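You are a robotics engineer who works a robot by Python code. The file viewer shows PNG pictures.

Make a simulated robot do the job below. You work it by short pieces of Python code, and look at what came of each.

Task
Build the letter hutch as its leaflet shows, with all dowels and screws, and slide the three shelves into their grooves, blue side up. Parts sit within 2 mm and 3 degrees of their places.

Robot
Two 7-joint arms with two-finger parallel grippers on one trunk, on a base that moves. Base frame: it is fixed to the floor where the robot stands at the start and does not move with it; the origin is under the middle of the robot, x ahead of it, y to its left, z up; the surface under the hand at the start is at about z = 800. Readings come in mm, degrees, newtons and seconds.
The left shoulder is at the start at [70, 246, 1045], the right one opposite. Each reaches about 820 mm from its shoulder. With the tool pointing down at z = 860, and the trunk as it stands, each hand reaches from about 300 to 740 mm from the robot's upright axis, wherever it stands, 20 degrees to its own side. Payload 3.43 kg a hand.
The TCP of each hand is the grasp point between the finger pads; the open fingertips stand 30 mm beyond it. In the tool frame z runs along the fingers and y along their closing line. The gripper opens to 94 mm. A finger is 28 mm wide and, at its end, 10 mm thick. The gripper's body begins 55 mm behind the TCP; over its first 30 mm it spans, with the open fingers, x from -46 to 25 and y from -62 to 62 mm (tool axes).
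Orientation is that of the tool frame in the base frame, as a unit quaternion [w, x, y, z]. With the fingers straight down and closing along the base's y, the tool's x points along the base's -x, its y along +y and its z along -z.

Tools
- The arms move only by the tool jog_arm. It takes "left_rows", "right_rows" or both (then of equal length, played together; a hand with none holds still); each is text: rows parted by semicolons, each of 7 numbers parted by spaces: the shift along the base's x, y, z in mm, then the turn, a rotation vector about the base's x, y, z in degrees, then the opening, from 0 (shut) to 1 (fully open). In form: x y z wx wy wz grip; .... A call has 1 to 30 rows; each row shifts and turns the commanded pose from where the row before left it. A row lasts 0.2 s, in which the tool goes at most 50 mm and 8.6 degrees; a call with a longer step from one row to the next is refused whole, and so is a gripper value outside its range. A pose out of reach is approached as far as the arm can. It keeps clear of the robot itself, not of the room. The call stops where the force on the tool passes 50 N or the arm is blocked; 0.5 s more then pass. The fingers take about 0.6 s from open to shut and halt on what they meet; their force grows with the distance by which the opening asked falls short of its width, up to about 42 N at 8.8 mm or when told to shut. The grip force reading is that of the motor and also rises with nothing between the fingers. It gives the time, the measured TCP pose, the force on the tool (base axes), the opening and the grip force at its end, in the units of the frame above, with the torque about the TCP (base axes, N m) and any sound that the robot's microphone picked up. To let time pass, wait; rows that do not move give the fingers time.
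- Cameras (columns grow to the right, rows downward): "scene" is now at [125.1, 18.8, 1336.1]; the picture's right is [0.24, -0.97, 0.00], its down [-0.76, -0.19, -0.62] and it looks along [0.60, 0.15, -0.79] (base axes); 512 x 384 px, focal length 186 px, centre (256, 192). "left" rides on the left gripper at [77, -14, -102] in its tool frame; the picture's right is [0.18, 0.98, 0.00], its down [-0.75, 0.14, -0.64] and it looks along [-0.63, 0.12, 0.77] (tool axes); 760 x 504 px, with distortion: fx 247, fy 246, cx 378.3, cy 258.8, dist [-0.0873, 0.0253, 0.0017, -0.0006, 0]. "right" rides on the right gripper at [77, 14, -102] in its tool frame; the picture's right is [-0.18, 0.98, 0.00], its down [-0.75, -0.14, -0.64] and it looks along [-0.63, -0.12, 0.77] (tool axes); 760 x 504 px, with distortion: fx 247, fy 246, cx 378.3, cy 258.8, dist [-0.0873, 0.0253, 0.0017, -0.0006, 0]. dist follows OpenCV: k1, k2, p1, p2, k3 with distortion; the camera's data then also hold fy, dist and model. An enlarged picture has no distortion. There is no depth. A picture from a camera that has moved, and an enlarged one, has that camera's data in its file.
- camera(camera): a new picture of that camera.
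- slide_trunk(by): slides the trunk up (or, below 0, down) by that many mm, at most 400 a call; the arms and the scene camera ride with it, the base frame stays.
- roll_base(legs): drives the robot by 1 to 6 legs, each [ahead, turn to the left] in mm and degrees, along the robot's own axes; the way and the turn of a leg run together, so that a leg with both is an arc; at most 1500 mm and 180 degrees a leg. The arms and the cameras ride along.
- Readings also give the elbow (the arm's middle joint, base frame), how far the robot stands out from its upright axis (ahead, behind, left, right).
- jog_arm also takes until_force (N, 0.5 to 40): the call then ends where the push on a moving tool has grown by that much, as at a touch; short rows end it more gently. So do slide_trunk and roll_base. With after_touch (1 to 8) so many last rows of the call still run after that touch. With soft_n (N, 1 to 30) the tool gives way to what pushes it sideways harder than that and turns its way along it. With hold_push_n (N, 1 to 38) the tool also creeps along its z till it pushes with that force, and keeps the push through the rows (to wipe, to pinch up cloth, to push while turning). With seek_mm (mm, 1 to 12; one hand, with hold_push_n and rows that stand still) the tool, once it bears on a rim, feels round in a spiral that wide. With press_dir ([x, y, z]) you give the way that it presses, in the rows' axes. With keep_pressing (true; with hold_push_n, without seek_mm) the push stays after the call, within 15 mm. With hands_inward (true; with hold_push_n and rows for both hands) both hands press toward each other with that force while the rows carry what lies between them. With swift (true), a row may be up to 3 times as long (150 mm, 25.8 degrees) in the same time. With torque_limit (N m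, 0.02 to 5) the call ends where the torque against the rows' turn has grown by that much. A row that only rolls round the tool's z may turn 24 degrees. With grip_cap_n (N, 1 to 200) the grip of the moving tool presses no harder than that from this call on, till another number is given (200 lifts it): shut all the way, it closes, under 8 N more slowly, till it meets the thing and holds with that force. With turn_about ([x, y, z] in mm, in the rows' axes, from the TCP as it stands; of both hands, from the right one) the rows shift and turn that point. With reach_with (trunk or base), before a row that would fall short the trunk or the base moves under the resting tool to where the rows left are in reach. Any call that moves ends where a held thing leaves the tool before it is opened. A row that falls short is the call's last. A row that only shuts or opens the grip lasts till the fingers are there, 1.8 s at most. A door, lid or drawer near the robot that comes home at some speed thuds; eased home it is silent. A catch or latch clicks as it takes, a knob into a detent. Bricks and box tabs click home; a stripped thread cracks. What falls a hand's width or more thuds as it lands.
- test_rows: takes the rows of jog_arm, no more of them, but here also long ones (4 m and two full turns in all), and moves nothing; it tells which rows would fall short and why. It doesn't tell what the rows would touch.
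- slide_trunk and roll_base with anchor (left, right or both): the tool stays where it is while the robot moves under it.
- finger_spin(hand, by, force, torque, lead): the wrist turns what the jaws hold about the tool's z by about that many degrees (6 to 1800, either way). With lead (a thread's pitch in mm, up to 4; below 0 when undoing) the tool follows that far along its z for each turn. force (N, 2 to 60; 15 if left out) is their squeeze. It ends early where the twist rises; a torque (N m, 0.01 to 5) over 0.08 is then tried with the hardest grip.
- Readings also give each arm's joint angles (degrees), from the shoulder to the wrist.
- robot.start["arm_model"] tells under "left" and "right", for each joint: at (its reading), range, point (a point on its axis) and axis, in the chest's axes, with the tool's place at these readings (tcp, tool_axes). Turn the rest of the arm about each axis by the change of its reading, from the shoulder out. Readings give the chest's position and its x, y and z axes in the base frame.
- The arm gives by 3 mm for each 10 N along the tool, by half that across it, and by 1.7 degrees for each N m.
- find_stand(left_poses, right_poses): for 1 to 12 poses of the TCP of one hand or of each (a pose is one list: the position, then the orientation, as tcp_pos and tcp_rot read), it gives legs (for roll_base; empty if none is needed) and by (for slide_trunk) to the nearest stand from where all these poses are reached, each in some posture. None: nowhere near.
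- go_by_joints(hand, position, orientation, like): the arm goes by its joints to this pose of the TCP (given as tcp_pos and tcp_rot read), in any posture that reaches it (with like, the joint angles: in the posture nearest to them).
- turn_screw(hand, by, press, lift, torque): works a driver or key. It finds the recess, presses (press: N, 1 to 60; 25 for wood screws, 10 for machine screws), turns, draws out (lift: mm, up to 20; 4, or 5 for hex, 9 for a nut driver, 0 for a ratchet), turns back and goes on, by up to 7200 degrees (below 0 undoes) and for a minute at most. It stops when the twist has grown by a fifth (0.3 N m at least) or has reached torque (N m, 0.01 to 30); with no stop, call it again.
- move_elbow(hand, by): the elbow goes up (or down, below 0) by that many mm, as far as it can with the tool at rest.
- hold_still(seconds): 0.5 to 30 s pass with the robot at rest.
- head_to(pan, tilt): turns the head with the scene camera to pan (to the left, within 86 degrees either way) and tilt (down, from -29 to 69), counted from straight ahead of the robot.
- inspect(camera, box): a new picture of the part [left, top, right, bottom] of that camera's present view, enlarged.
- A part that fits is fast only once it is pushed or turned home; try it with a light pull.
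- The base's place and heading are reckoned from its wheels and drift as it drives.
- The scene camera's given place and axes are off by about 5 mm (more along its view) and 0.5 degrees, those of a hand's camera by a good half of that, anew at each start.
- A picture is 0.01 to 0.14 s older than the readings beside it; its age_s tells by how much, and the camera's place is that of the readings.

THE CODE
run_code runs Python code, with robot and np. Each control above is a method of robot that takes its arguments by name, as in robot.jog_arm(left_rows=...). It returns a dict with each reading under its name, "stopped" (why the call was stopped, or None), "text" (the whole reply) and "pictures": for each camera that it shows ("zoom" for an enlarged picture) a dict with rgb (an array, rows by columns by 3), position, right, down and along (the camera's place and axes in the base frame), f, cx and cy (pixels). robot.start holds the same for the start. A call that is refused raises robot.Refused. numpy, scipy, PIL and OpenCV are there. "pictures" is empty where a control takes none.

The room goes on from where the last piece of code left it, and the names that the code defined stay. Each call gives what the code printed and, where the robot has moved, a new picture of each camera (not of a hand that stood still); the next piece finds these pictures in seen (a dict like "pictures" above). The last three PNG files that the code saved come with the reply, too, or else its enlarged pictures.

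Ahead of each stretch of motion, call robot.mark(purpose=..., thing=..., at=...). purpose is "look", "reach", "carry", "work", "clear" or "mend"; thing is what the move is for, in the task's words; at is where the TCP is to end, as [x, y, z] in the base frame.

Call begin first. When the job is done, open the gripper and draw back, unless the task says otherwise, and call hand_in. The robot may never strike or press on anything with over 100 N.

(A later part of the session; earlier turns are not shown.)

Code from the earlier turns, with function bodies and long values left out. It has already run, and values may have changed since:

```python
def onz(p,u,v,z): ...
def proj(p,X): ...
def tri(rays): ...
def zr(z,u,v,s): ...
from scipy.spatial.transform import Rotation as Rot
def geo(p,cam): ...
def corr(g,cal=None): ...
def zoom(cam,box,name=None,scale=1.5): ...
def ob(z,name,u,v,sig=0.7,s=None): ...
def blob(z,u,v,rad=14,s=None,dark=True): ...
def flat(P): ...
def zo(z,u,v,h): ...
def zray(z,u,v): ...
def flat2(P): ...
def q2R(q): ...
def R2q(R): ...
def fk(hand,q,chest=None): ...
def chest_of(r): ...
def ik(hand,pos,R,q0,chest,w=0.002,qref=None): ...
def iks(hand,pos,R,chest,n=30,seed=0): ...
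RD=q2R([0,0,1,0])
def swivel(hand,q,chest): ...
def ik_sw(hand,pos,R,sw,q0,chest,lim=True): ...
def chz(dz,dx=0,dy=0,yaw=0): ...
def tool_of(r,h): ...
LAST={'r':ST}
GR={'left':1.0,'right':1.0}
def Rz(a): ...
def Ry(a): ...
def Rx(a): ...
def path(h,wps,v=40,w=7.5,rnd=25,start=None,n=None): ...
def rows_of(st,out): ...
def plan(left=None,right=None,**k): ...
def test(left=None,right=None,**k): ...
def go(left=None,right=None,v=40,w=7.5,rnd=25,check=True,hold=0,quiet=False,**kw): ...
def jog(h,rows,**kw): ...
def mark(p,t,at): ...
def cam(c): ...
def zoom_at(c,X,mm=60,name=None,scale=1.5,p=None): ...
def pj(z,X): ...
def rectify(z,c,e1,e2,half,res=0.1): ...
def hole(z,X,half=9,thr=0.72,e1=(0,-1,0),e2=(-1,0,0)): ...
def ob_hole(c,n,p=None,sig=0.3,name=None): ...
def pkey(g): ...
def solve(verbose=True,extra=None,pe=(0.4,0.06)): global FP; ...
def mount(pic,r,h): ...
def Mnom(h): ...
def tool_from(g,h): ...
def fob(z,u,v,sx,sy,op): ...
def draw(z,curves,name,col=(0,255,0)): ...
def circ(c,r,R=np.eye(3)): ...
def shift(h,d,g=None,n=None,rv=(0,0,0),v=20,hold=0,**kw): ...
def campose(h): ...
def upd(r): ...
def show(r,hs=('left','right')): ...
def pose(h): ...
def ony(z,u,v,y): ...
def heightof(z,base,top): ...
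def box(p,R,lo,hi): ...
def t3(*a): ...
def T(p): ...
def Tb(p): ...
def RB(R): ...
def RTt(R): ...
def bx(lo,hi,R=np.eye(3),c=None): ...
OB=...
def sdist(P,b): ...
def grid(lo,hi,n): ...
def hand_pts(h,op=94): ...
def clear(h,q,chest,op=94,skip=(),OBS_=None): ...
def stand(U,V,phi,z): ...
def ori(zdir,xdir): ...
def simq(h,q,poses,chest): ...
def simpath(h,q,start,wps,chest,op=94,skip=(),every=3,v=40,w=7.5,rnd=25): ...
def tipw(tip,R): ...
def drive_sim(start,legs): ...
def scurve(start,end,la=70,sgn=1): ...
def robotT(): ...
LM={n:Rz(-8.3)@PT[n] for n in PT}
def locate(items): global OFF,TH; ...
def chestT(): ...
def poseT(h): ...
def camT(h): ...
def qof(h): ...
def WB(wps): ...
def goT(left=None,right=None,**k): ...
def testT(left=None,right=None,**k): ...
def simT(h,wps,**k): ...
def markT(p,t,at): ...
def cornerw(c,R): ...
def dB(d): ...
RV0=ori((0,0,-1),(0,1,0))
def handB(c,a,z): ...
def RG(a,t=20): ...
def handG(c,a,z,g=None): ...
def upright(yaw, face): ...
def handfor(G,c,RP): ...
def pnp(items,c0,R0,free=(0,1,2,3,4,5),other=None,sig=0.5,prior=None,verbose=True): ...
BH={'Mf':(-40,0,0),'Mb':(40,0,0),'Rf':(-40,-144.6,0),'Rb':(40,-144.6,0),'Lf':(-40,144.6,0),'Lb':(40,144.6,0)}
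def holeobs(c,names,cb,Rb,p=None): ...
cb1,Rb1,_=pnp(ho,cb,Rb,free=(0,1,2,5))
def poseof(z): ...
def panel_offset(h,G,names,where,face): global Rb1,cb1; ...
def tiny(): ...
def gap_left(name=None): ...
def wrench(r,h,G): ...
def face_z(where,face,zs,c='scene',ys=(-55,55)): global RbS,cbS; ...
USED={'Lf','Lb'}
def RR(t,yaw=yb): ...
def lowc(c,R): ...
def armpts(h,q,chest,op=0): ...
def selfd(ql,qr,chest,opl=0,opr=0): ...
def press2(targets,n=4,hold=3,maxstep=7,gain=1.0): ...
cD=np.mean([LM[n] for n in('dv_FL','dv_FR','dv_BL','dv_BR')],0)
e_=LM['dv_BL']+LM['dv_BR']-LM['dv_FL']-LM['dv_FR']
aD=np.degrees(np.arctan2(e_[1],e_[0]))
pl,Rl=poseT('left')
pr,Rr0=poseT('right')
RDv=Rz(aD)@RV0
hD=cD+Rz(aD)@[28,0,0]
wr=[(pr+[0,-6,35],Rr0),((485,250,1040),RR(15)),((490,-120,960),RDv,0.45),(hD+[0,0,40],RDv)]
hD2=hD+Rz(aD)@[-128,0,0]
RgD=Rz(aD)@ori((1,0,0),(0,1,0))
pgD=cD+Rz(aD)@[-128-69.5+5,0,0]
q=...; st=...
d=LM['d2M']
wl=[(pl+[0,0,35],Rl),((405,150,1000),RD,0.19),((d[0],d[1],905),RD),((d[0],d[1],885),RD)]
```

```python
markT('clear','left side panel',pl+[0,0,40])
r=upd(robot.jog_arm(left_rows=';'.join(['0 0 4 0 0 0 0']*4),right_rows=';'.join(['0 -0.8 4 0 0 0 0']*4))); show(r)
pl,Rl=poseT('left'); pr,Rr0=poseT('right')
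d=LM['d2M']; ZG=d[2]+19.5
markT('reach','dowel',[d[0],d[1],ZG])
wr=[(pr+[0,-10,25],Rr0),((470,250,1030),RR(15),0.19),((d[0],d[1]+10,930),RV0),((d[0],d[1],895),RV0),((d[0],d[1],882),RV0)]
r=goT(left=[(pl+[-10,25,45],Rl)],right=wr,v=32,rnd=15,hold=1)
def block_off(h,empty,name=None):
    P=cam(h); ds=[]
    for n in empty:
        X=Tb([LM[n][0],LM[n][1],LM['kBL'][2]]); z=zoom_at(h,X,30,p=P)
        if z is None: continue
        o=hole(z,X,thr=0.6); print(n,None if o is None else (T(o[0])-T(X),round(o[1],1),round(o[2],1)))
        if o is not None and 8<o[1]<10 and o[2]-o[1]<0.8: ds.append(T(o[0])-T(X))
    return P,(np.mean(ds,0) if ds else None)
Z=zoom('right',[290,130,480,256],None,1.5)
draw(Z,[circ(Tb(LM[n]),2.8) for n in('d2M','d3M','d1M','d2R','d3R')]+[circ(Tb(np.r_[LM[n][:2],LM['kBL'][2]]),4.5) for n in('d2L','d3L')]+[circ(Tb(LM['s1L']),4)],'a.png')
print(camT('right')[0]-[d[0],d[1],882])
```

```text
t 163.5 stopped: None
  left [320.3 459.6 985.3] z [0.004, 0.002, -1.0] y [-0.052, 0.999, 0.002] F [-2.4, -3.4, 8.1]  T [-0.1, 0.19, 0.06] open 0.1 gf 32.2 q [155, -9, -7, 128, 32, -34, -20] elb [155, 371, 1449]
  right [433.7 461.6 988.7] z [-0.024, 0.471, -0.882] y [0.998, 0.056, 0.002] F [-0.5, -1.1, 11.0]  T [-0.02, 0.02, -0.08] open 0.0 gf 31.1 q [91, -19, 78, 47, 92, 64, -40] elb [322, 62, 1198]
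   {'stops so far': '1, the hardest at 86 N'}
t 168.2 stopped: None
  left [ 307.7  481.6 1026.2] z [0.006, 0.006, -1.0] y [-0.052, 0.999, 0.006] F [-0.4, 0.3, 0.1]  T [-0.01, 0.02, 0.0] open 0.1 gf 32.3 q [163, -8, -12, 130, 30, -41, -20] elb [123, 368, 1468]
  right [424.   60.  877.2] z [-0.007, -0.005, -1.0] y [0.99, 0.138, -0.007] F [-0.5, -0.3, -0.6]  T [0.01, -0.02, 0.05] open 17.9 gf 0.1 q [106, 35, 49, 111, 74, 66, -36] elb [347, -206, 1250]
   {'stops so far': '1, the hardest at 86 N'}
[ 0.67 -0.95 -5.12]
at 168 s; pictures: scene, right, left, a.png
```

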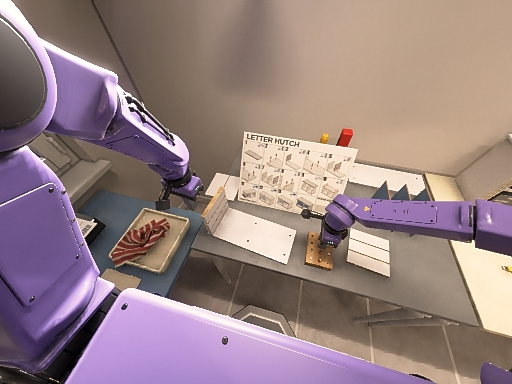

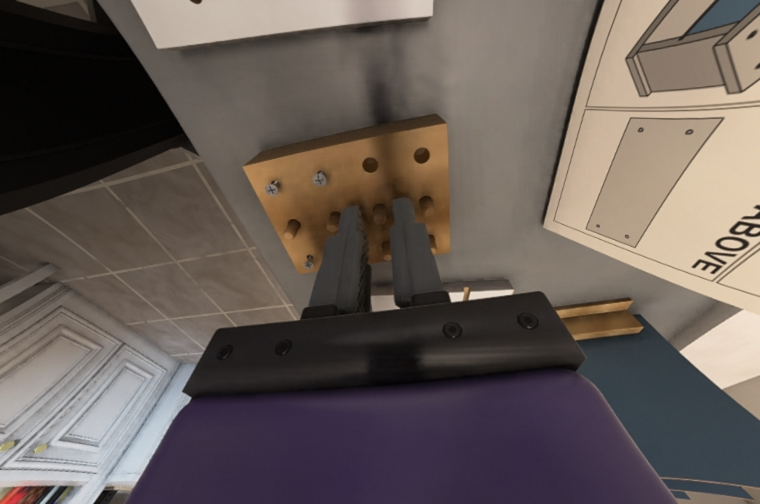

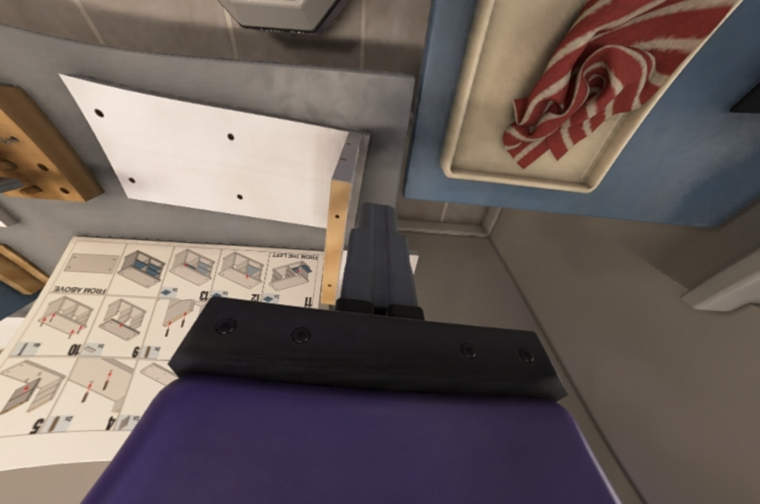

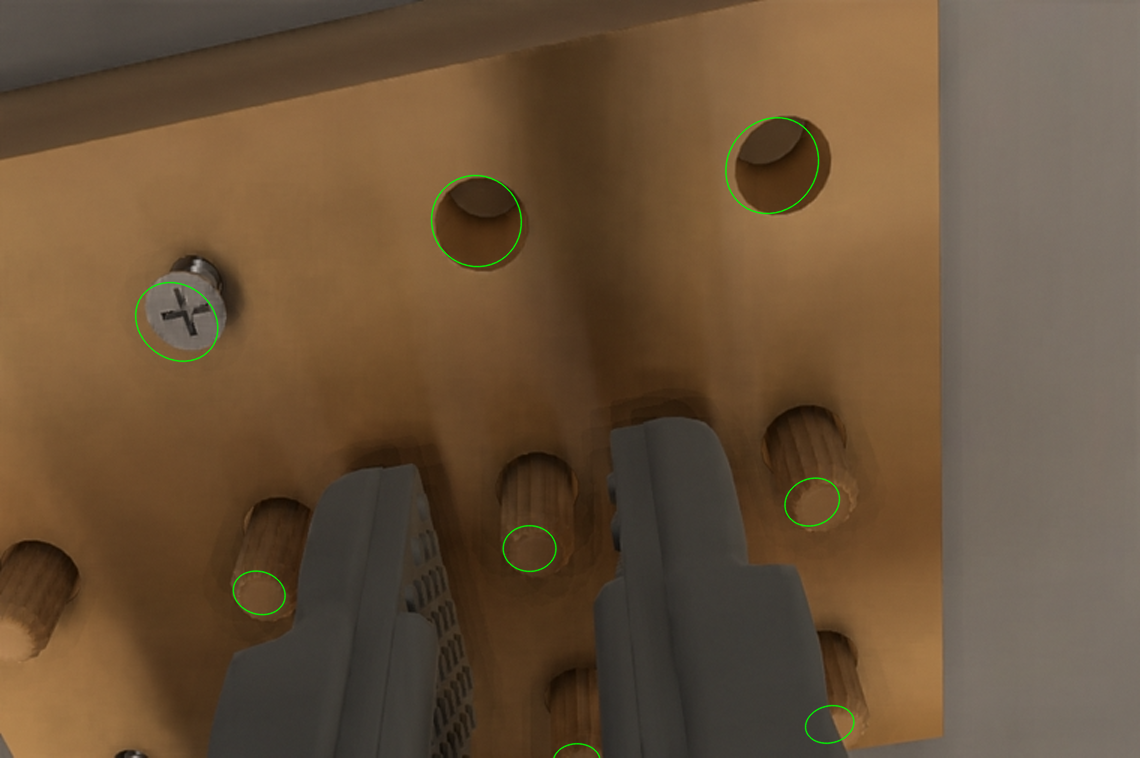

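```python
def pose(h):
    p1,R1=campose(h); p2,R2=tool_of(LAST['r'],h)
    p=0.8*p1+0.2*p2; R=Rot.from_matrix([R1,R2]).mean(weights=[.7,.3]).as_matrix()
    F=np.array(LAST['r'].get(h+'_mean force',LAST['r'][h+'_force']))
    if F[2]>4: z=R[:,2]; p=p-(0.35*(F@z)*z+0.17*(F-(F@z)*z))
    return p,R
top=T(zo(Z,538,552,d[2])); p,R=poseof(Z); print(top-p)
BOFF=top-d
r=shift('right',dB(top+[0,0,19.5]-p),n=2,hold=1)
Z=zoom('right',[315,170,442,254],None,1.5); p,R=poseof(Z)
draw(Z,[circ(Tb(top),2.8)],'a.png'); DT=R.T@(top-p); print(DT)
jog('right','0 0 0 0 0 0 0')
RH=Rz(-35)@RD
def holeT(n): return cb1+Rb1@np.array(BH[n],float)
hT=holeT('Mb'); p,R=poseT('right')
markT('carry','dowel',hT+[0,0,38])
r=goT(right=[(p+[0,0,45],R),(hT+[0,-40,92],RH),(hT+[0,0,64],RH)],rnd=15,hold=1)
W=zoom('right',[315,150,442,234],None,1.5); p,R=poseof(W)
draw(W,[circ(Tb(p+R@[DT[0],0,DT[2]+28.5]),4,RB(R)),circ(Tb(hT),4.1)],'b.png')
```

```text
[  0.13   0.41 -31.19]
t 169.0 stopped: None
  right [424.1  62.3 864.1] z [-0.007, -0.005, -1.0] y [0.99, 0.138, -0.007] F [0.6, -0.2, -0.9]  T [-0.04, -0.02, -0.01] open 17.9 gf 0.0 q [104, 34, 49, 110, 73, 65, -35] elb [350, -202, 1247]
   {'stops so far': '1, the hardest at 86 N'}
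[-1.05  0.46 18.06]
t 169.5 stopped: None
  right [423.7  62.1 864.2] z [-0.007, -0.005, -1.0] y [0.99, 0.138, -0.007] F [-0.2, -0.6, -0.2] [-0.11, 0.3, 0.25] T [0.0, -0.02, -0.02] open 6.1 gf 41.7 q [104, 34, 49, 110, 73, 65, -35] elb [354, -207, 1245]
   {'stops so far': '1, the hardest at 86 N'}
t 172.5 stopped: None
  right [416.3 318.1 879.9] z [0.001, 0.004, -1.0] y [0.448, 0.894, 0.004] F [-0.1, 0.2, -1.0]  T [0.02, 0.0, 0.0] open 6.1 gf 42.2 q [94, -10, 60, 68, 85, 75, -92] elb [347, 19, 1208]
   {'stops so far': '1, the hardest at 86 N'}
at 172 s; pictures: scene, right, a.png, b.png
```

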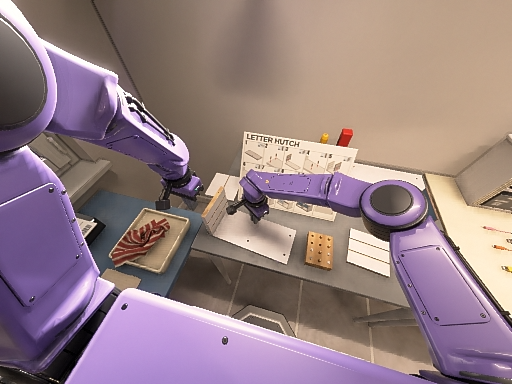

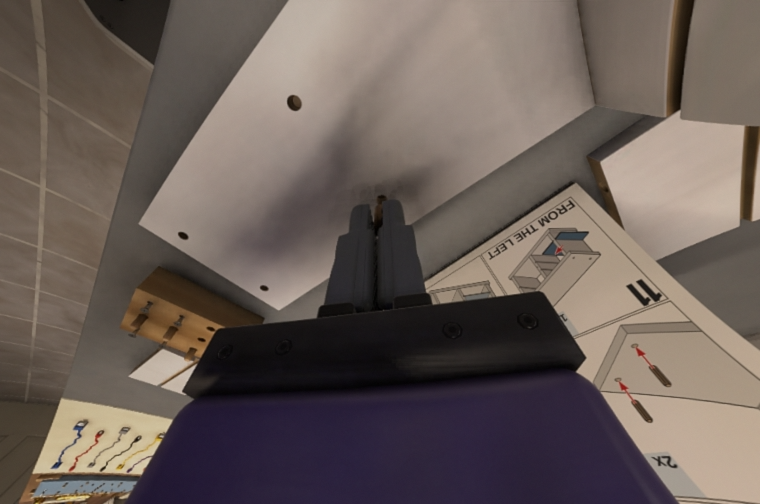

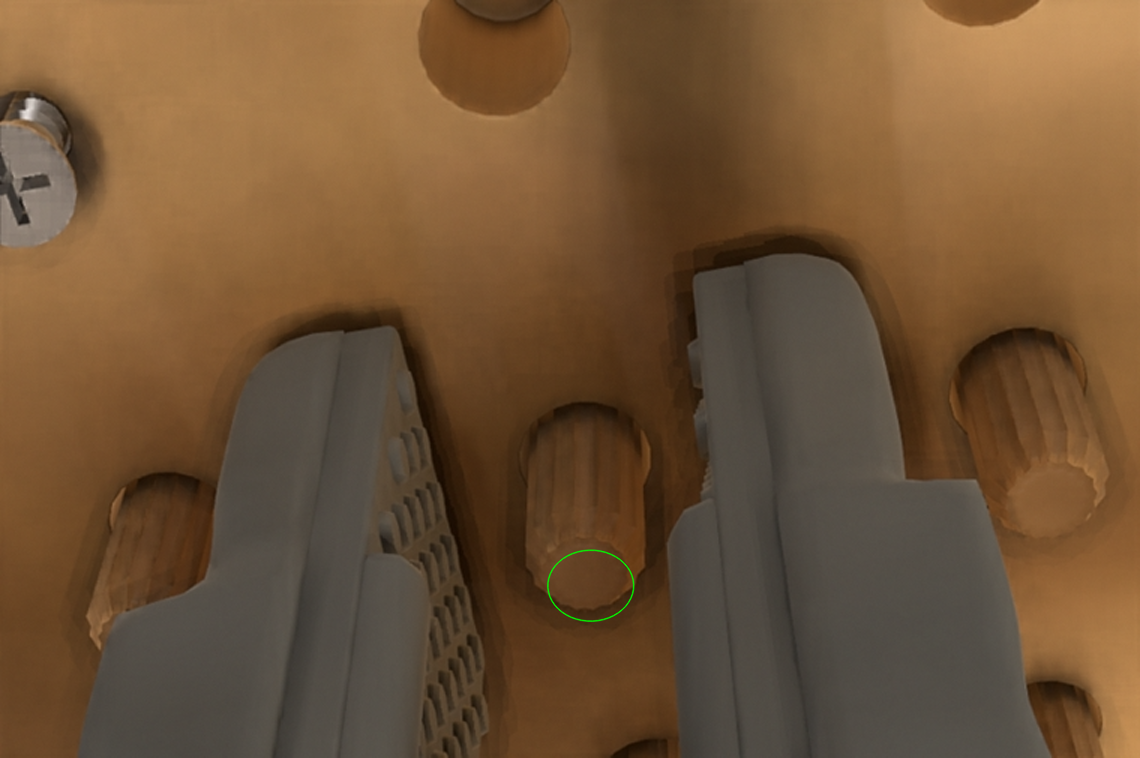

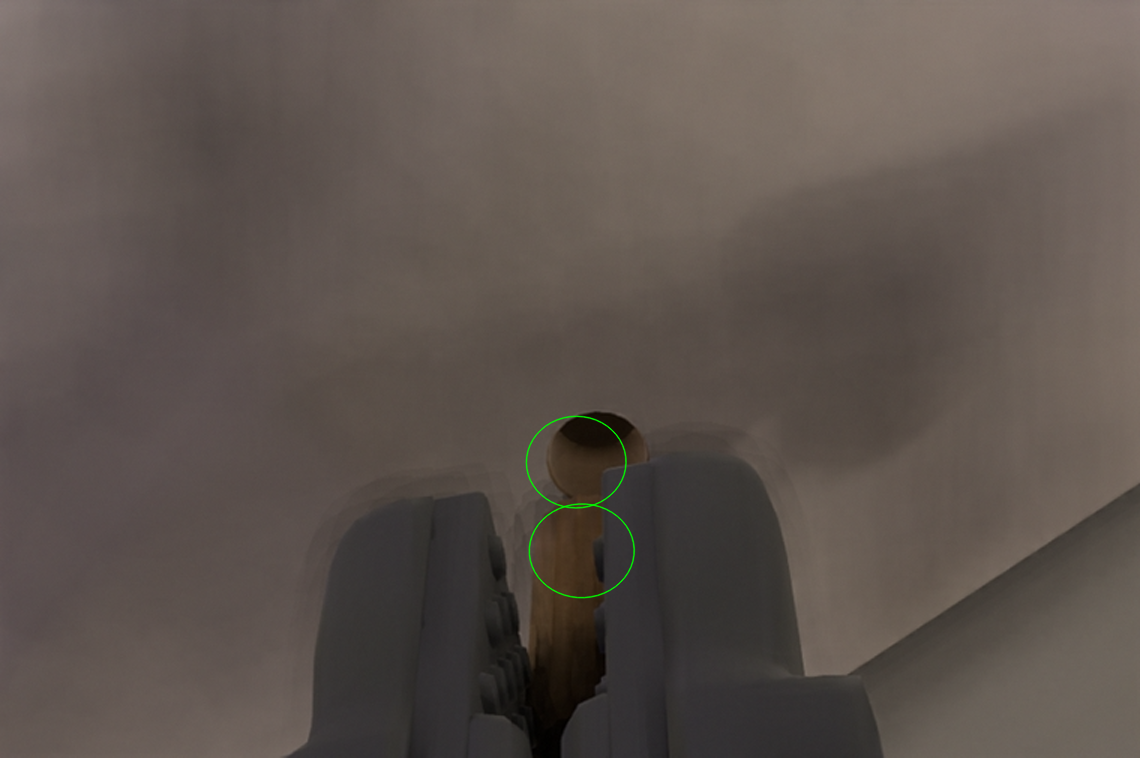

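```python
def base_fit(h,extra=(),verbose=False):
    global cb1,Rb1
    P=cam(h); ho=holeobs(h,[n for n in BH if n not in USED],cb1,Rb1,P)+list(extra)
    cb1,Rb1,cost=pnp(ho,cb1,Rb1,free=(0,1,2,5),verbose=verbose,prior=(5,5,1.5,1,1,1)); print('base',cb1,round(np.degrees(np.arctan2(Rb1[1,0],Rb1[0,0])),2),len(ho),round(cost,1))
    return P
USED={'Lf','Lb','Mb'}
base_fit('right',[(W,597,457,BH['Mb'])])
p,R=poseof(W); hp=T(zo(W,597,457,cb1[2])); tip=p+R@[-0.3,0,48.1]; print(hp-tip)
markT('work','dowel',hp+[0,0,36])
r=shift('right',dB(hp-tip+[0,0,2]),n=2,hold=1); z0=camT('right')[0][2]
r=jog('right',[[0,0,-1.5,0,0,0,0]]*18,until_force=24)
print(camT('right')[0]-hp)
W=zoom('right',[315,170,442,254],'a.png',1.0)
```

```text
base [420.56 252.38 817.02] -6.31 4 1.9
[  1.34   0.79 -13.46]
t 173.3 stopped: None
  right [418.  318.5 867.7] z [0.001, 0.004, -1.0] y [0.448, 0.894, 0.004] F [-0.3, -0.3, 0.0]  T [-0.02, 0.01, 0.02] open 6.1 gf 42.1 q [92, -11, 60, 66, 85, 74, -92] elb [343, 23, 1200]
   {'stops so far': '1, the hardest at 86 N'}
t 177.4 stopped: stopped in row 18 (right hand): the force on the tool changed by as much as was asked; the commanded pose now lies on the row's line, as far along as the tool got
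  right [416.9 318.8 854.8] z [0.001, 0.004, -1.0] y [0.448, 0.894, 0.004] F [1.1, 1.6, 0.6]  T [-0.07, 0.01, 0.02] open 6.1 gf 41.7 q [90, -12, 59, 64, 84, 74, -93] elb [345, 22, 1193]
   {'stops so far': '1, the hardest at 86 N'}
[ 1.23  0.65 37.47]
at 177 s; pictures: scene, right, a.png
```

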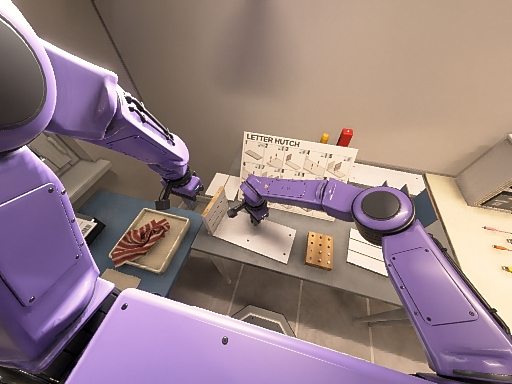

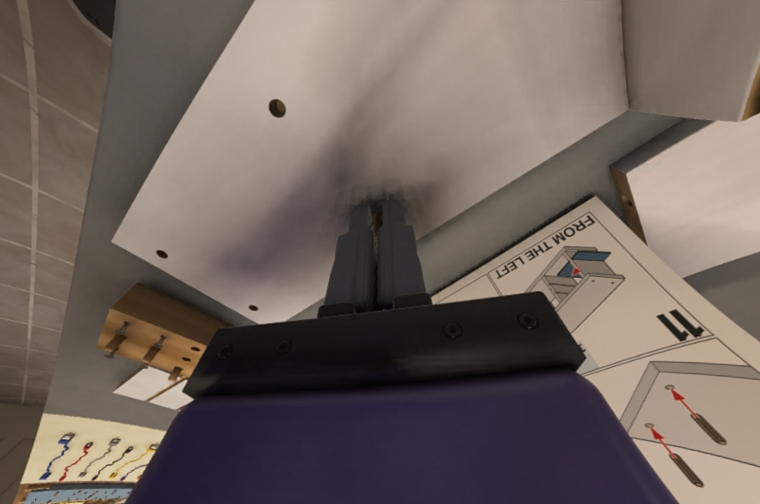

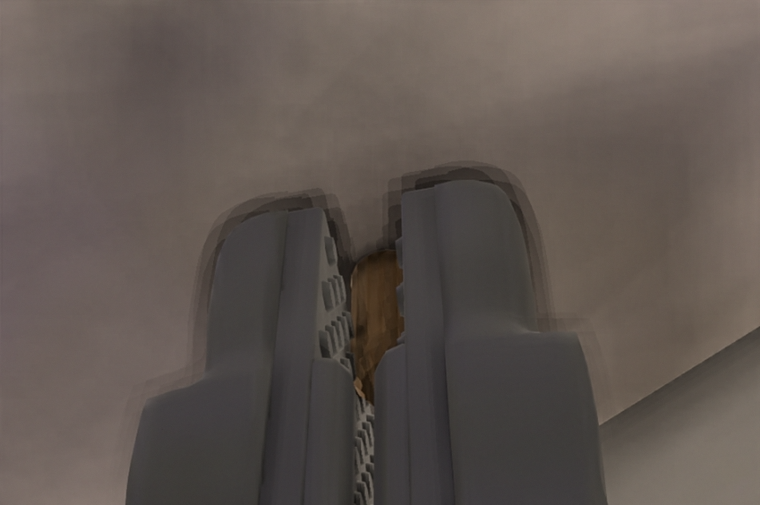

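```python
r=jog('right',[[0,0,-2,0,0,0,0]]*4+[[0,0,-1,0,0,0,0]]*7,until_force=31)
print(camT('right')[0]-hp)
W=zoom('right',[315,170,442,254],'a.png',1.0)
```

```text
t 179.9 stopped: None
  right [417.7 318.1 850.6] z [0.005, 0.005, -1.0] y [0.449, 0.893, 0.007] F [1.0, 0.5, 24.4]  T [-0.05, 0.0, -0.01] open 6.1 gf 42.1 q [90, -12, 59, 64, 84, 73, -92] elb [340, 25, 1188]
   {'stops so far': '1, the hardest at 86 N'}
[ 0.54  0.48 33.26]
at 180 s; pictures: scene, right, a.png
```

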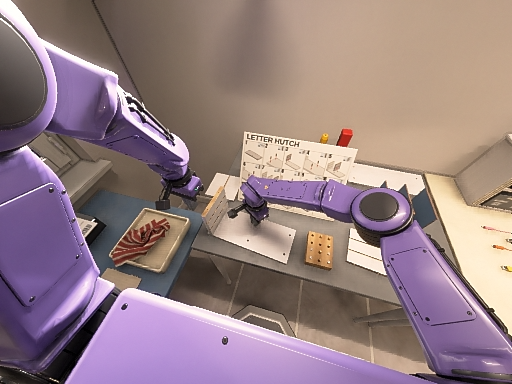

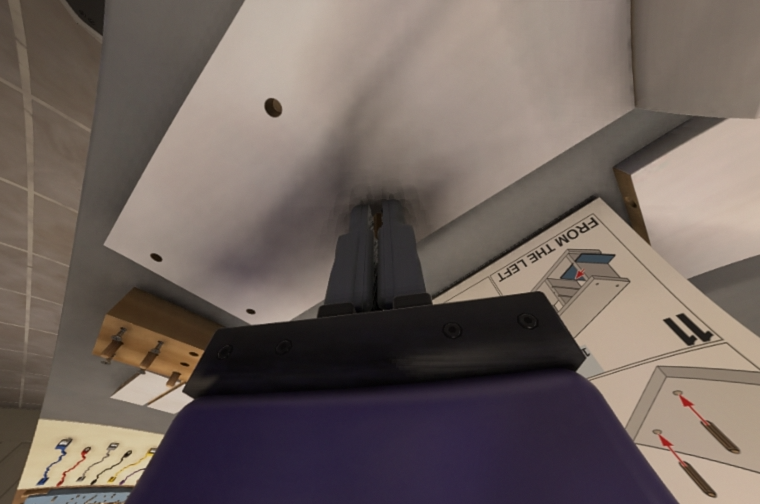

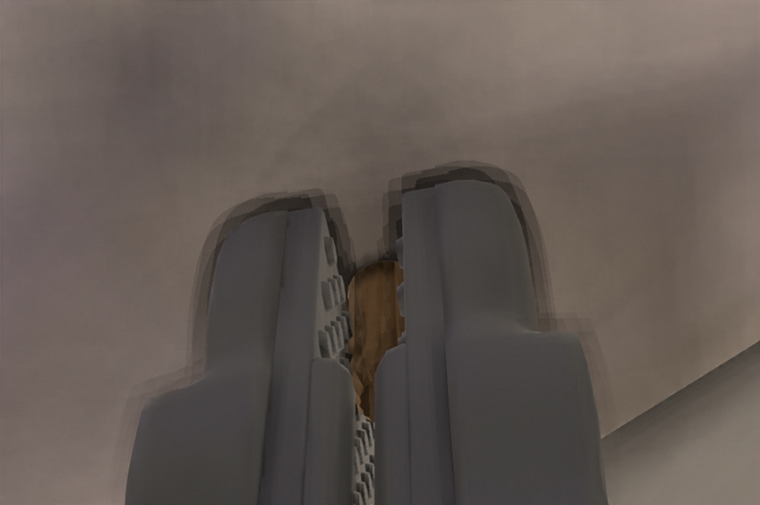

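```python
markT('clear','dowel',hp+[0,0,80])
r=jog('right',[[0,0,2.8,0,0,0,0]]*3+[[0,0,0,0,0,0,0.19]]*2)
def reach_dowel(n,via=()):
    p,R=poseT('right'); d=LM[n]+BOFF
    markT('reach','dowel',d+[0,0,19.5])
    r=goT(right=[(p+[0,0,48],R,0.19)]+list(via)+[(d+[0,25,62],RV0),(d+[0,0,50],RV0),(d+[0,0,20],RV0)],v=35,rnd=10,hold=1)
    Z=zoom('right',[315,170,442,254],None,1.2); p,R=poseof(Z); print(R.T@(d-p))
    draw(Z,[circ(Tb(d),2.8),circ(Tb(d-[0,0,13.7]),4.5)],'a.png'); return Z,d
Z,d=reach_dowel('d1M')
```

```text
t 181.2 stopped: None
  right [417.7 316.3 847.3] z [0.0, 0.0, -1.0] y [0.449, 0.893, 0.0] F [-0.1, 0.3, 0.4] [0.05, -0.3, 0.28] T [-0.01, 0.03, -0.03] open 18.1 gf 0.1 q [90, -12, 59, 64, 84, 73, -93] elb [343, 26, 1185]
   {'stops so far': '1, the hardest at 86 N'}
t 184.1 stopped: None
  right [394.8  55.5 865.8] z [0.0, -0.003, -1.0] y [0.99, 0.14, -0.0] F [0.6, 0.1, -0.1]  T [-0.01, -0.02, -0.03] open 18.1 gf 0.1 q [105, 37, 48, 117, 68, 65, -30] elb [346, -213, 1243]
   {'stops so far': '1, the hardest at 86 N'}
[ 1.18  0.4  20.58]
at 184 s; pictures: scene, right, a.png
```

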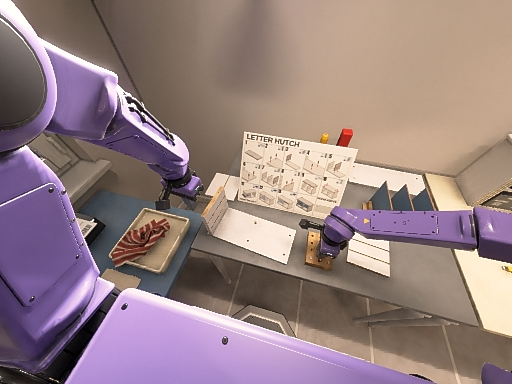

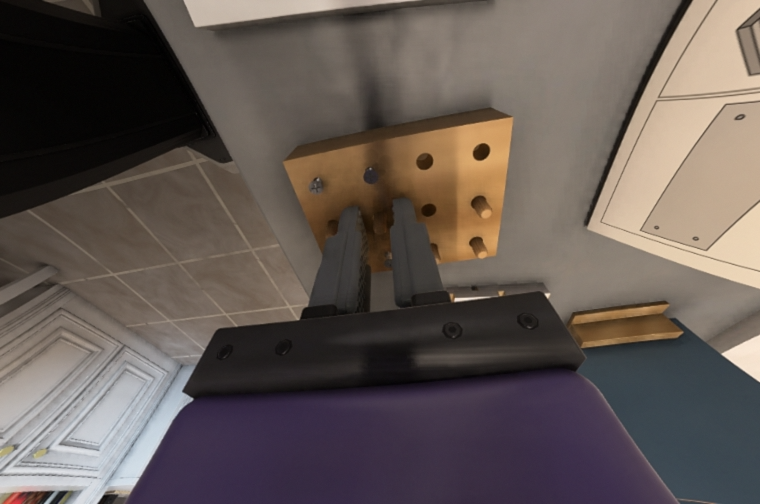

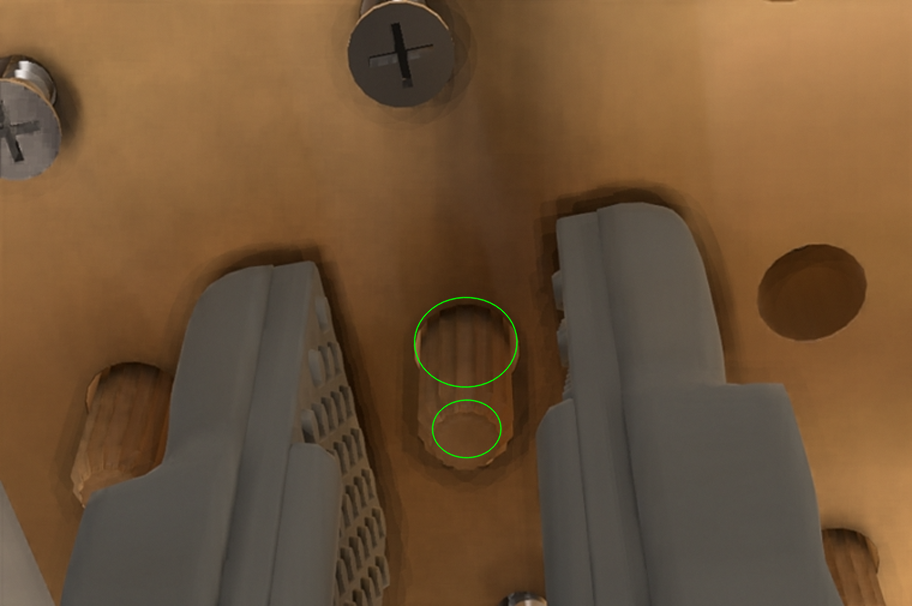

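```python
def carry_dowel(Z,uv,d,hT,RH,zvia=92,what='dowel'):
    global DT
    p,R=poseof(Z); DT=R.T@(T(zo(Z,*uv,d[2]))-p); print('in hand',DT)
    jog('right','0 0 0 0 0 0 0')
    p,R=poseT('right'); markT('carry',what,hT+[0,0,38])
    r=goT(right=[(p+[0,0,45],R),(hT+[0,-40,zvia],RH),(hT+[0,0,DT[2]+30+17],RH)],rnd=15,hold=1)
    W=zoom('right',[315,150,442,234],None,1.2); p,R=poseof(W)
    draw(W,[circ(Tb(p+R@[DT[0],0,DT[2]+28.5]),4,RB(R)),circ(Tb(hT),4.1)],'b.png'); return W
W=carry_dowel(Z,(467,440),d,holeT('Mf'),RH)
```

```text
in hand [ 0.15  0.23 20.59]
t 184.7 stopped: None
  right [394.8  55.4 865.7] z [0.0, -0.003, -1.0] y [0.99, 0.14, -0.0] F [0.7, 0.3, 0.1] [-0.08, -0.24, 0.03] T [-0.03, -0.01, 0.01] open 6.1 gf 41.8 q [105, 37, 48, 117, 68, 65, -30] elb [347, -215, 1249]
   {'stops so far': '1, the hardest at 86 N'}
t 187.7 stopped: None
  right [336.8 316.5 885.3] z [-0.001, 0.004, -1.0] y [0.448, 0.894, 0.003] F [0.4, 0.5, -0.3]  T [-0.01, -0.01, -0.01] open 6.1 gf 41.9 q [97, -9, 62, 84, 81, 73, -76] elb [348, 15, 1227]
   {'stops so far': '1, the hardest at 86 N'}
at 188 s; pictures: scene, right, b.png
```

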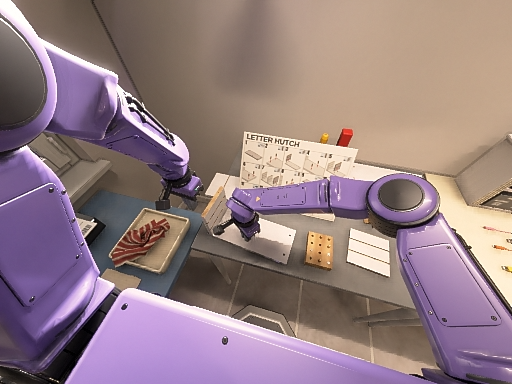

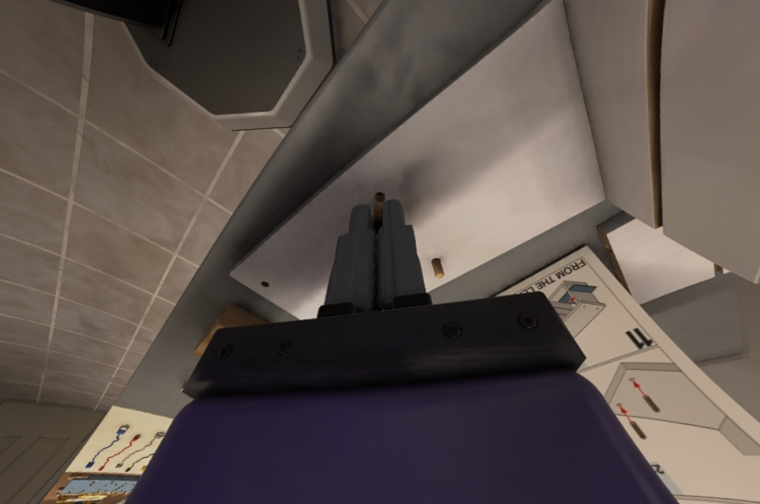

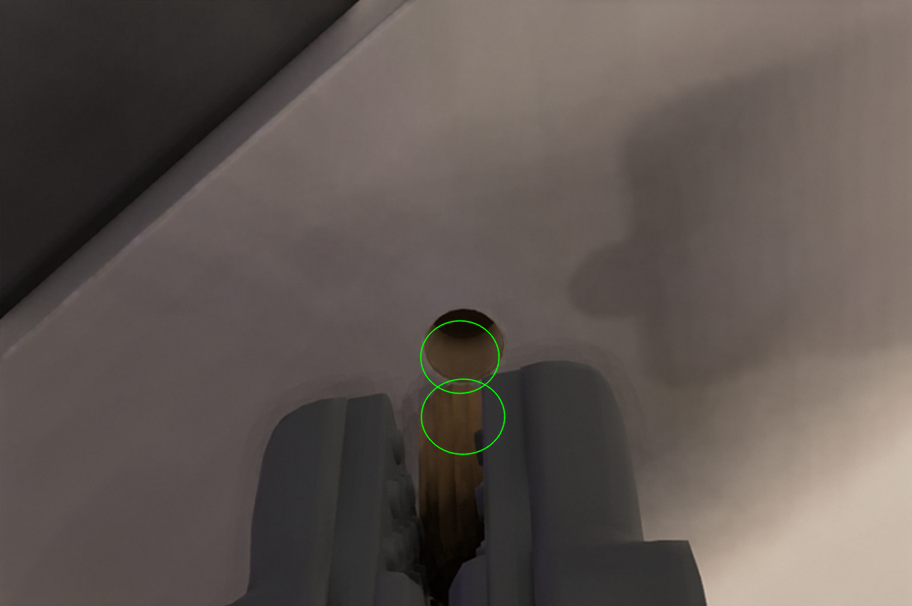

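```python
def insert_dowel(W,uv,zsurf,dx=0,dy=0,F=21):
    p,R=poseof(W); hp=T(zo(W,*uv,zsurf)); tip=p+R@[DT[0]+dx,dy,DT[2]+30]; print('offset',hp-tip)
    markT('work','dowel',hp+[0,0,38])
    r=shift('right',dB(hp-tip+[0,0,2]),n=2,hold=1)
    r=jog('right',[[0,0,-1.5,0,0,0,0]]*18,until_force=F)
    p=camT('right')[0]; print('depth',DT[2]+30-(p[2]-zsurf),p-hp); return hp
hpf=insert_dowel(W,(464,345),817.0,0,-0.15)
```

```text
offset [  0.86  -0.38 -15.98]
t 188.7 stopped: None
  right [338.  316.8 870.8] z [-0.001, 0.004, -1.0] y [0.448, 0.894, 0.003] F [-1.2, -0.7, -0.1]  T [0.01, 0.0, -0.02] open 6.1 gf 42.0 q [95, -10, 61, 82, 81, 72, -76] elb [347, 20, 1215]
   {'stops so far': '1, the hardest at 86 N'}
t 192.8 stopped: stopped in row 18 (right hand): the force on the tool changed by as much as was asked; the commanded pose now lies on the row's line, as far along as the tool got
  right [338.7 315.5 853.9] z [-0.001, 0.002, -1.0] y [0.448, 0.894, 0.001] F [1.5, 0.2, 1.7]  T [-0.04, 0.06, -0.01] open 6.1 gf 41.8 q [93, -10, 60, 80, 80, 71, -76] elb [348, 20, 1204]
   {'stops so far': '1, the hardest at 86 N'}
depth 14.69980549189161 [ 1.56 -1.18 35.89]
at 193 s; pictures: scene, right
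```

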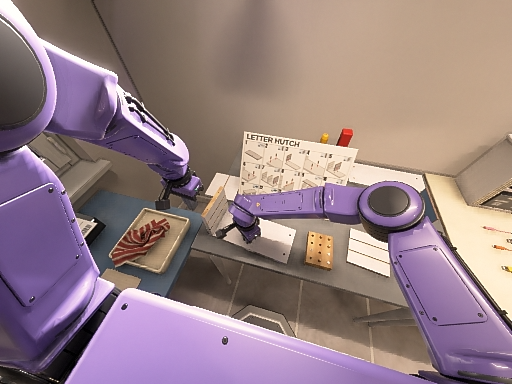

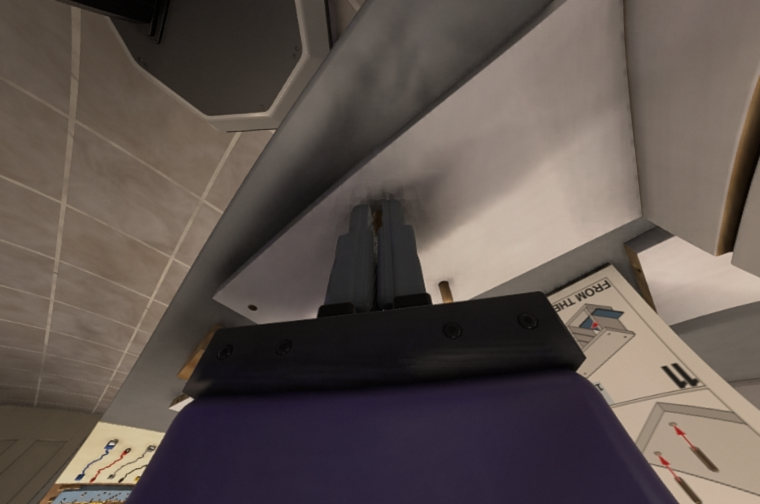

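```python
def tip_press(xy,ztop,R,F=33,first=False,h='right',side=1):
    tg=np.r_[xy[:2],ztop+30]-side*4.3*R[:,1]
    markT('work','dowel',tg)
    p,Rn=poseT(h)
    wps=([(np.r_[p[:2],ztop+30+9],R,GR[h])] if first else [(np.r_[p[:2],ztop+30+12],R,0)])+[(tg+[0,0,9],R,0),(tg+[0,0,4.5],R,0)]
    goT(**{h:wps},v=25,rnd=4,hold=1,quiet=True)
    e=tg-camT(h)[0]; 
    r=upd(robot.jog_arm(**{h+'_rows':';'.join(['%.3f %.3f -1.5 0 0 0 0'%tuple(dB(e)[:2]*0.7)]+['0 0 -1.5 0 0 0 0']*24)},until_force=F))
    print('err',e[:2],r['stopped'],r[h+'_opening'],'top',camT(h)[0][2]-29.3)
p,R=camT('right'); xf=p+R@[DT[0],0,30]
jog('right','0 0 0 0 0 0 0.19')
tip_press(xf,837.5,RH,first=True)
xb=xf+Rb1@[80,0,0]
tip_press(xb,836.5,RH)
p,R=poseT('right'); markT('clear','dowel',p+[0,0,40])
r=goT(right=[(p+[0,0,40],R)],hold=1)
V4=zoom('scene',[200,205,275,262],'b.png',2)
V5=zoom('left',[200,110,327,220],'a.png',1.3)
```

```text
t 193.3 stopped: None
  right [339.9 315.1 851.9] z [-0.001, 0.002, -1.0] y [0.449, 0.893, 0.001] F [-0.1, -0.3, 0.6] [0.49, -0.07, 1.47] T [0.0, -0.02, -0.02] open 18.1 gf 0.0 q [93, -10, 60, 80, 80, 71, -76] elb [346, 17, 1205]
   {'stops so far': '1, the hardest at 86 N'}
err [ 0.72 -0.69] stopped in row 16 (right hand): the force on the tool changed by as much as was asked; the commanded pose now lies on the row's line, as far along as the tool got 0.2 top 834.8082554676675
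err [1.21 0.14] stopped in row 15 (right hand): the force on the tool changed by as much as was asked; the commanded pose now lies on the row's line, as far along as the tool got 0.2 top 835.0562975457292
t 204.2 stopped: None
  right [417.7 315.1 902.3] z [-0.004, -0.001, -1.0] y [0.449, 0.893, -0.003] F [0.5, 0.5, -0.4]  T [0.0, -0.02, -0.01] open 0.2 gf 30.9 q [96, -8, 63, 70, 85, 78, -93] elb [349, 13, 1221]
   {'stops so far': '1, the hardest at 86 N'}
at 204 s; pictures: scene, right, b.png, a.png
```

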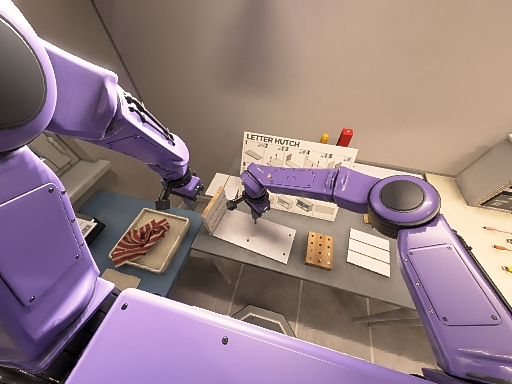

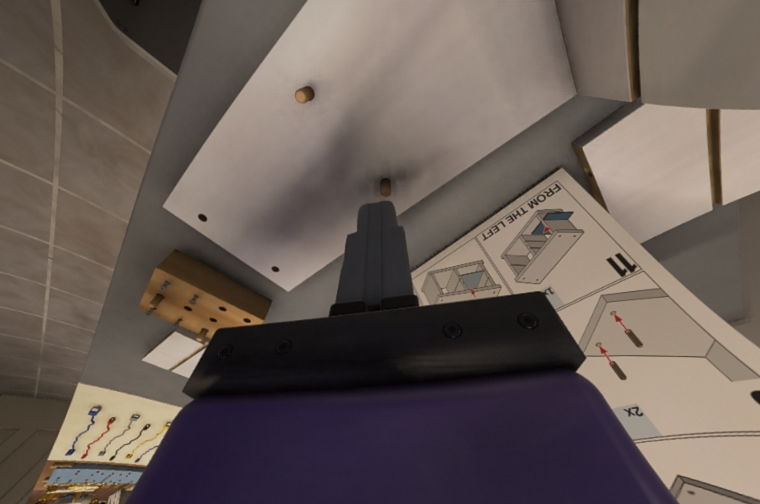

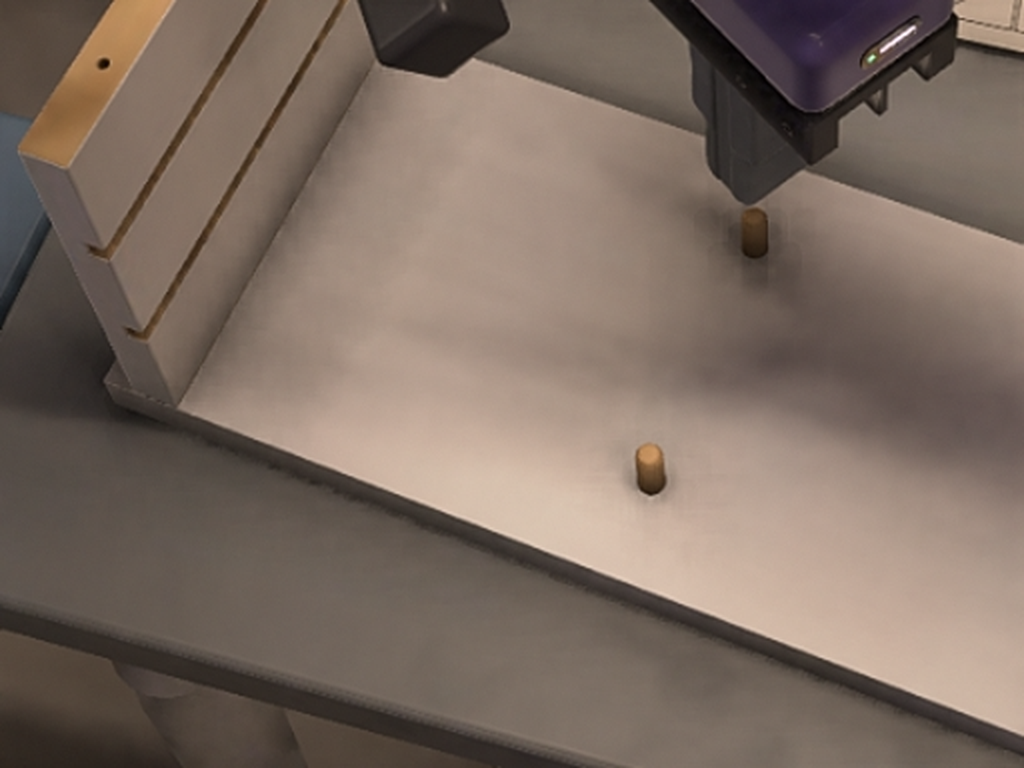

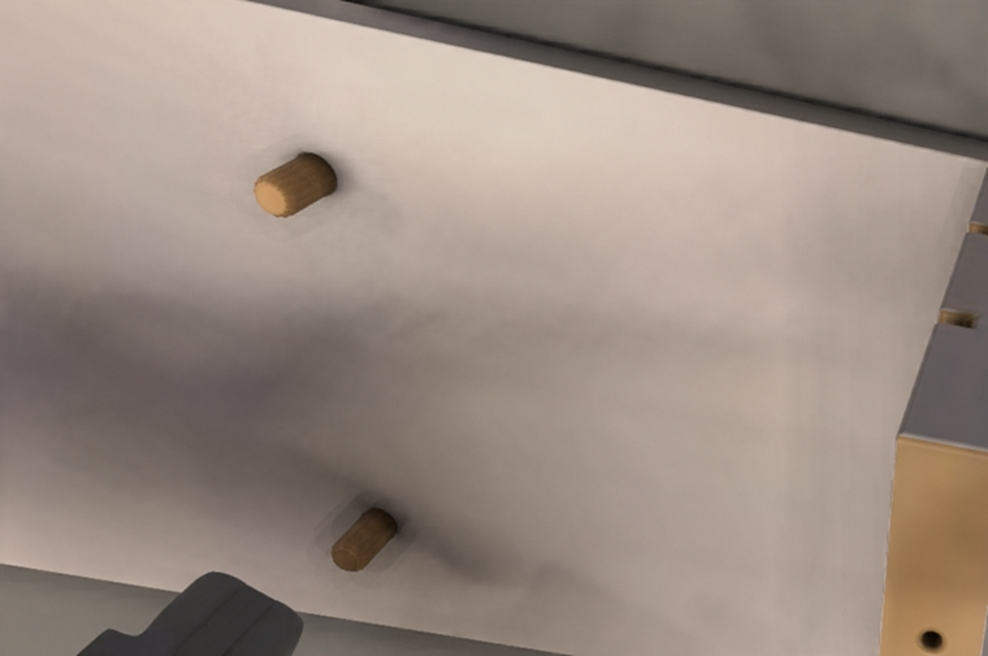

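```python
USED={'Lf','Lb','Mb','Mf'}
pr,Rr0=poseT('right')
hD=cD+Rz(aD)@[16,0,0]; hD[2]=846
RDv=Rz(aD)@RV0
for Vf,sk in((-330,0),(-330,20)):
    cF=np.array([335,Vf,816]); aF=aD
    hD2=cF+Rz(aF)@[16,0,0]; hD2[2]=846
    RgD=Rz(aF+sk)@ori((1,0,0),(0,1,0)); zg=RgD[:,2]; pgD=cF+Rz(aF)@[-69.5+34,0,0]-30*zg; pgD[2]=809
    wr=[((455,100,925),Rz(-60)@RD,0.3),(hD+[-5,20,60],RDv,0.45),(hD,RDv),(hD2,RDv),(hD2+[0,0,25],RDv),(pgD-zg*55+[0,0,50],Rz(aF+sk)@ori((1,0,-1),(0,1,0))),(pgD-zg*50,RgD),(pgD,RgD)]
    q,st=simT('right',wr,op=42,rnd=10,every=3); print(testT(right=wr))
```

```text
0 [460. 232. 905.] [ 97  -6  63  72  85  78 -90] e0.0 sw63 [(75, 'cam', 'B'), (81, 'fing', 'base'), (84, 'body', 'B')]
3 [456. 121. 922.] [104  14  60  95  82  74 -69] e0.0 sw63 [(84, 'fing', 'block'), (98, 'fing', 'base'), (109, 'fing', 'leaflet')]
6 [461.   4. 918.] [108  33  54 106  78  72 -60] e0.0 sw63 [(63, 'fing', 'block'), (102, 'fing', 'leaflet'), (108, 'body', 'leaflet')]
9 [ 469. -112.  910.] [112  51  47 109  76  72 -58] e0.0 sw64 [(71, 'fing', 'block'), (78, 'body', 'rack'), (100, 'fing', 'leaflet')]
12 [ 476. -187.  849.] [105  56  44 101  75  65 -59] e0.0 sw62 [(30, 'body', 'rack'), (39, 'fing', 'table'), (46, 'wrist', 'rack')]
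15 [ 402. -274.  846.] [114  80  35 111  63  70 -70] e0.0 sw70 [(36, 'fing', 'table'), (99, 'body', 'rack'), (99, 'body', 'table')]
18 [ 343. -331.  870.] [112 107  47 120  47  85 -88] e0.0 sw86 [(59, 'fing', 'table'), (121, 'body', 'table'), (151, 'wrist', 'table')]
21 [ 277. -322.  864.] [104 139  46 137  32  61 -88] e0.0 sw94 [(64, 'fing', 'table'), (123, 'body', 'table'), (152, 'cam', 'table')]
24 [ 216. -314.  857.] [ 80 147  39 139 -26  12 -15] e0.1 sw60 [(96, 'fing', 'table'), (157, 'body', 'table'), (183, 'cam', 'table')]
27 [ 218. -315.  833.] [  88  138   21  124 -119   42   55] e0.0 sw42 [(87, 'fing', 'table'), (147, 'body', 'table'), (170, 'cam', 'table')]
30 [ 224. -315.  809.] [ 109  140    4  105 -146   69   59] e0.0 sw44 [(74, 'fing', 'table'), (135, 'body', 'table'), (158, 'cam', 'table')]
32 [ 270. -321.  809.] [ 116  139    4  104 -140   62   59] e0.0 sw59 [(28, 'fing', 'table'), (89, 'body', 'table'), (112, 'cam', 'table')]
worst ((28, 'fing', 'table'), 32)
every row is in reach
0 [460. 232. 905.] [ 97  -6  63  72  85  78 -90] e0.0 sw63 [(75, 'cam', 'B'), (81, 'fing', 'base'), (85, 'body', 'B')]
3 [456. 118. 922.] [104  15  60  95  81  74 -69] e0.0 sw63 [(83, 'fing', 'block'), (99, 'fing', 'base'), (109, 'fing', 'leaflet')]
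6 [462.  -0. 918.] [108  34  54 106  78  72 -59] e0.0 sw63 [(63, 'fing', 'block'), (101, 'fing', 'leaflet'), (108, 'body', 'leaflet')]
9 [ 469. -118.  909.] [112  51  47 108  75  72 -58] e0.0 sw64 [(72, 'body', 'rack'), (75, 'fing', 'block'), (94, 'fing', 'rack')]
12 [ 472. -192.  846.] [105  57  43 101  75  64 -59] e0.0 sw62 [(31, 'body', 'rack'), (36, 'fing', 'table'), (47, 'wrist', 'rack')]
15 [ 395. -282.  846.] [115  83  35 112  61  71 -71] e0.0 sw71 [(36, 'fing', 'table'), (99, 'body', 'table'), (106, 'body', 'rack')]
18 [ 337. -333.  870.] [111 110  48 121  47  83 -91] e0.0 sw87 [(57, 'fing', 'table'), (120, 'body', 'table'), (150, 'wrist', 'table')]
21 [ 276. -339.  864.] [ 104  140   50  132   49   59 -110] e0.0 sw92 [(64, 'fing', 'table'), (123, 'body', 'table'), (153, 'wrist', 'table')]
24 [ 218. -344.  858.] [  84  147   48  128  118   21 -172] e0.6 sw66 [(94, 'fing', 'table'), (154, 'body', 'table'), (169, 'fing', 'cream')]
25 [ 218. -344.  850.] [  88  147   45  127  119   19 -172] e19.6 sw68 [(83, 'fing', 'table'), (144, 'body', 'table'), (165, 'fing', 'cream')]
26 [ 218. -343.  842.] [  91  147   42  126  119   18 -172] e38.8 sw70 [(73, 'fing', 'table'), (134, 'body', 'table'), (162, 'fing', 'cream')]
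27 [ 219. -343.  834.] [  94  147   40  124  119   16 -172] e58.4 sw72 [(63, 'fing', 'table'), (125, 'body', 'table'), (155, 'wrist', 'table')]
28 [ 220. -343.  825.] [  97  147   37  123  120   15 -172] e78.2 sw74 [(54, 'fing', 'table'), (116, 'body', 'table'), (146, 'wrist', 'table')]
29 [ 221. -343.  817.] [  99  147   35  122  120   13 -172] e98.4 sw76 [(46, 'fing', 'table'), (107, 'body', 'table'), (137, 'wrist', 'table')]
30 [ 225. -342.  810.] [ 102  147   34  121  121   12 -172] e117.3 sw79 [(37, 'fing', 'table'), (97, 'body', 'table'), (127, 'wrist', 'table')]
31 [ 258. -335.  809.] [ 108  147   31  120  119   12 -172] e105.4 sw85 [(18, 'fing', 'table'), (77, 'body', 'table'), (106, 'wrist', 'table')]
32 [ 271. -332.  809.] [ 110  147   30  119  119   12 -172] e101.0 sw88 [(7, 'fing', 'table'), (67, 'body', 'table'), (98, 'wrist', 'table')]
worst ((7, 'fing', 'table'), 32)
every row is in reach
at 204 s; pictures: scene
```

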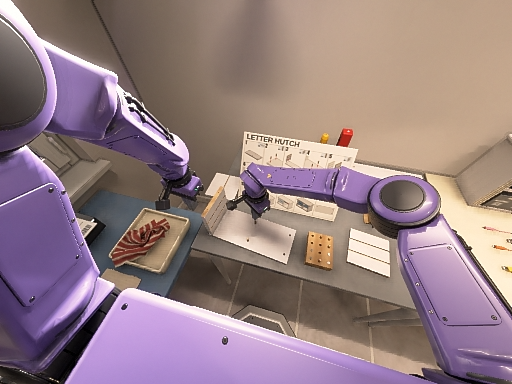

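```python
cF=np.array([334,-335,816]); aF=aD
hD2=cF+Rz(aF)@[16,0,0]; hD2[2]=846
markT('reach','divider',hD)
r=goT(right=[((455,100,925),Rz(-60)@RD,0.3),(hD+[-8,20,60],RDv,0.45),(hD+[0,0,25],RDv),(hD+[0,0,8],RDv)],v=35,rnd=12,hold=1)
Z=zoom('right',[160,20,600,320],None,1.2)
draw(Z,[np.array([Tb(x) for x in s_]) for s_ in box(cD,Rz(aD),(-69.5,-70,-14.4),(69.5,70,0))],'a.png')
```

```text
t 207.9 stopped: None
  right [ 495.3 -111.1  853.3] z [-0.001, -0.004, -1.0] y [1.0, 0.014, -0.001] F [0.8, 0.9, -0.1]  T [0.01, 0.02, 0.0] open 42.1 gf 0.0 q [106, 56, 43, 101, 75, 65, -59] elb [295, -299, 1232]
   {'stops so far': '1, the hardest at 86 N'}
at 208 s; pictures: scene, right, a.png
```

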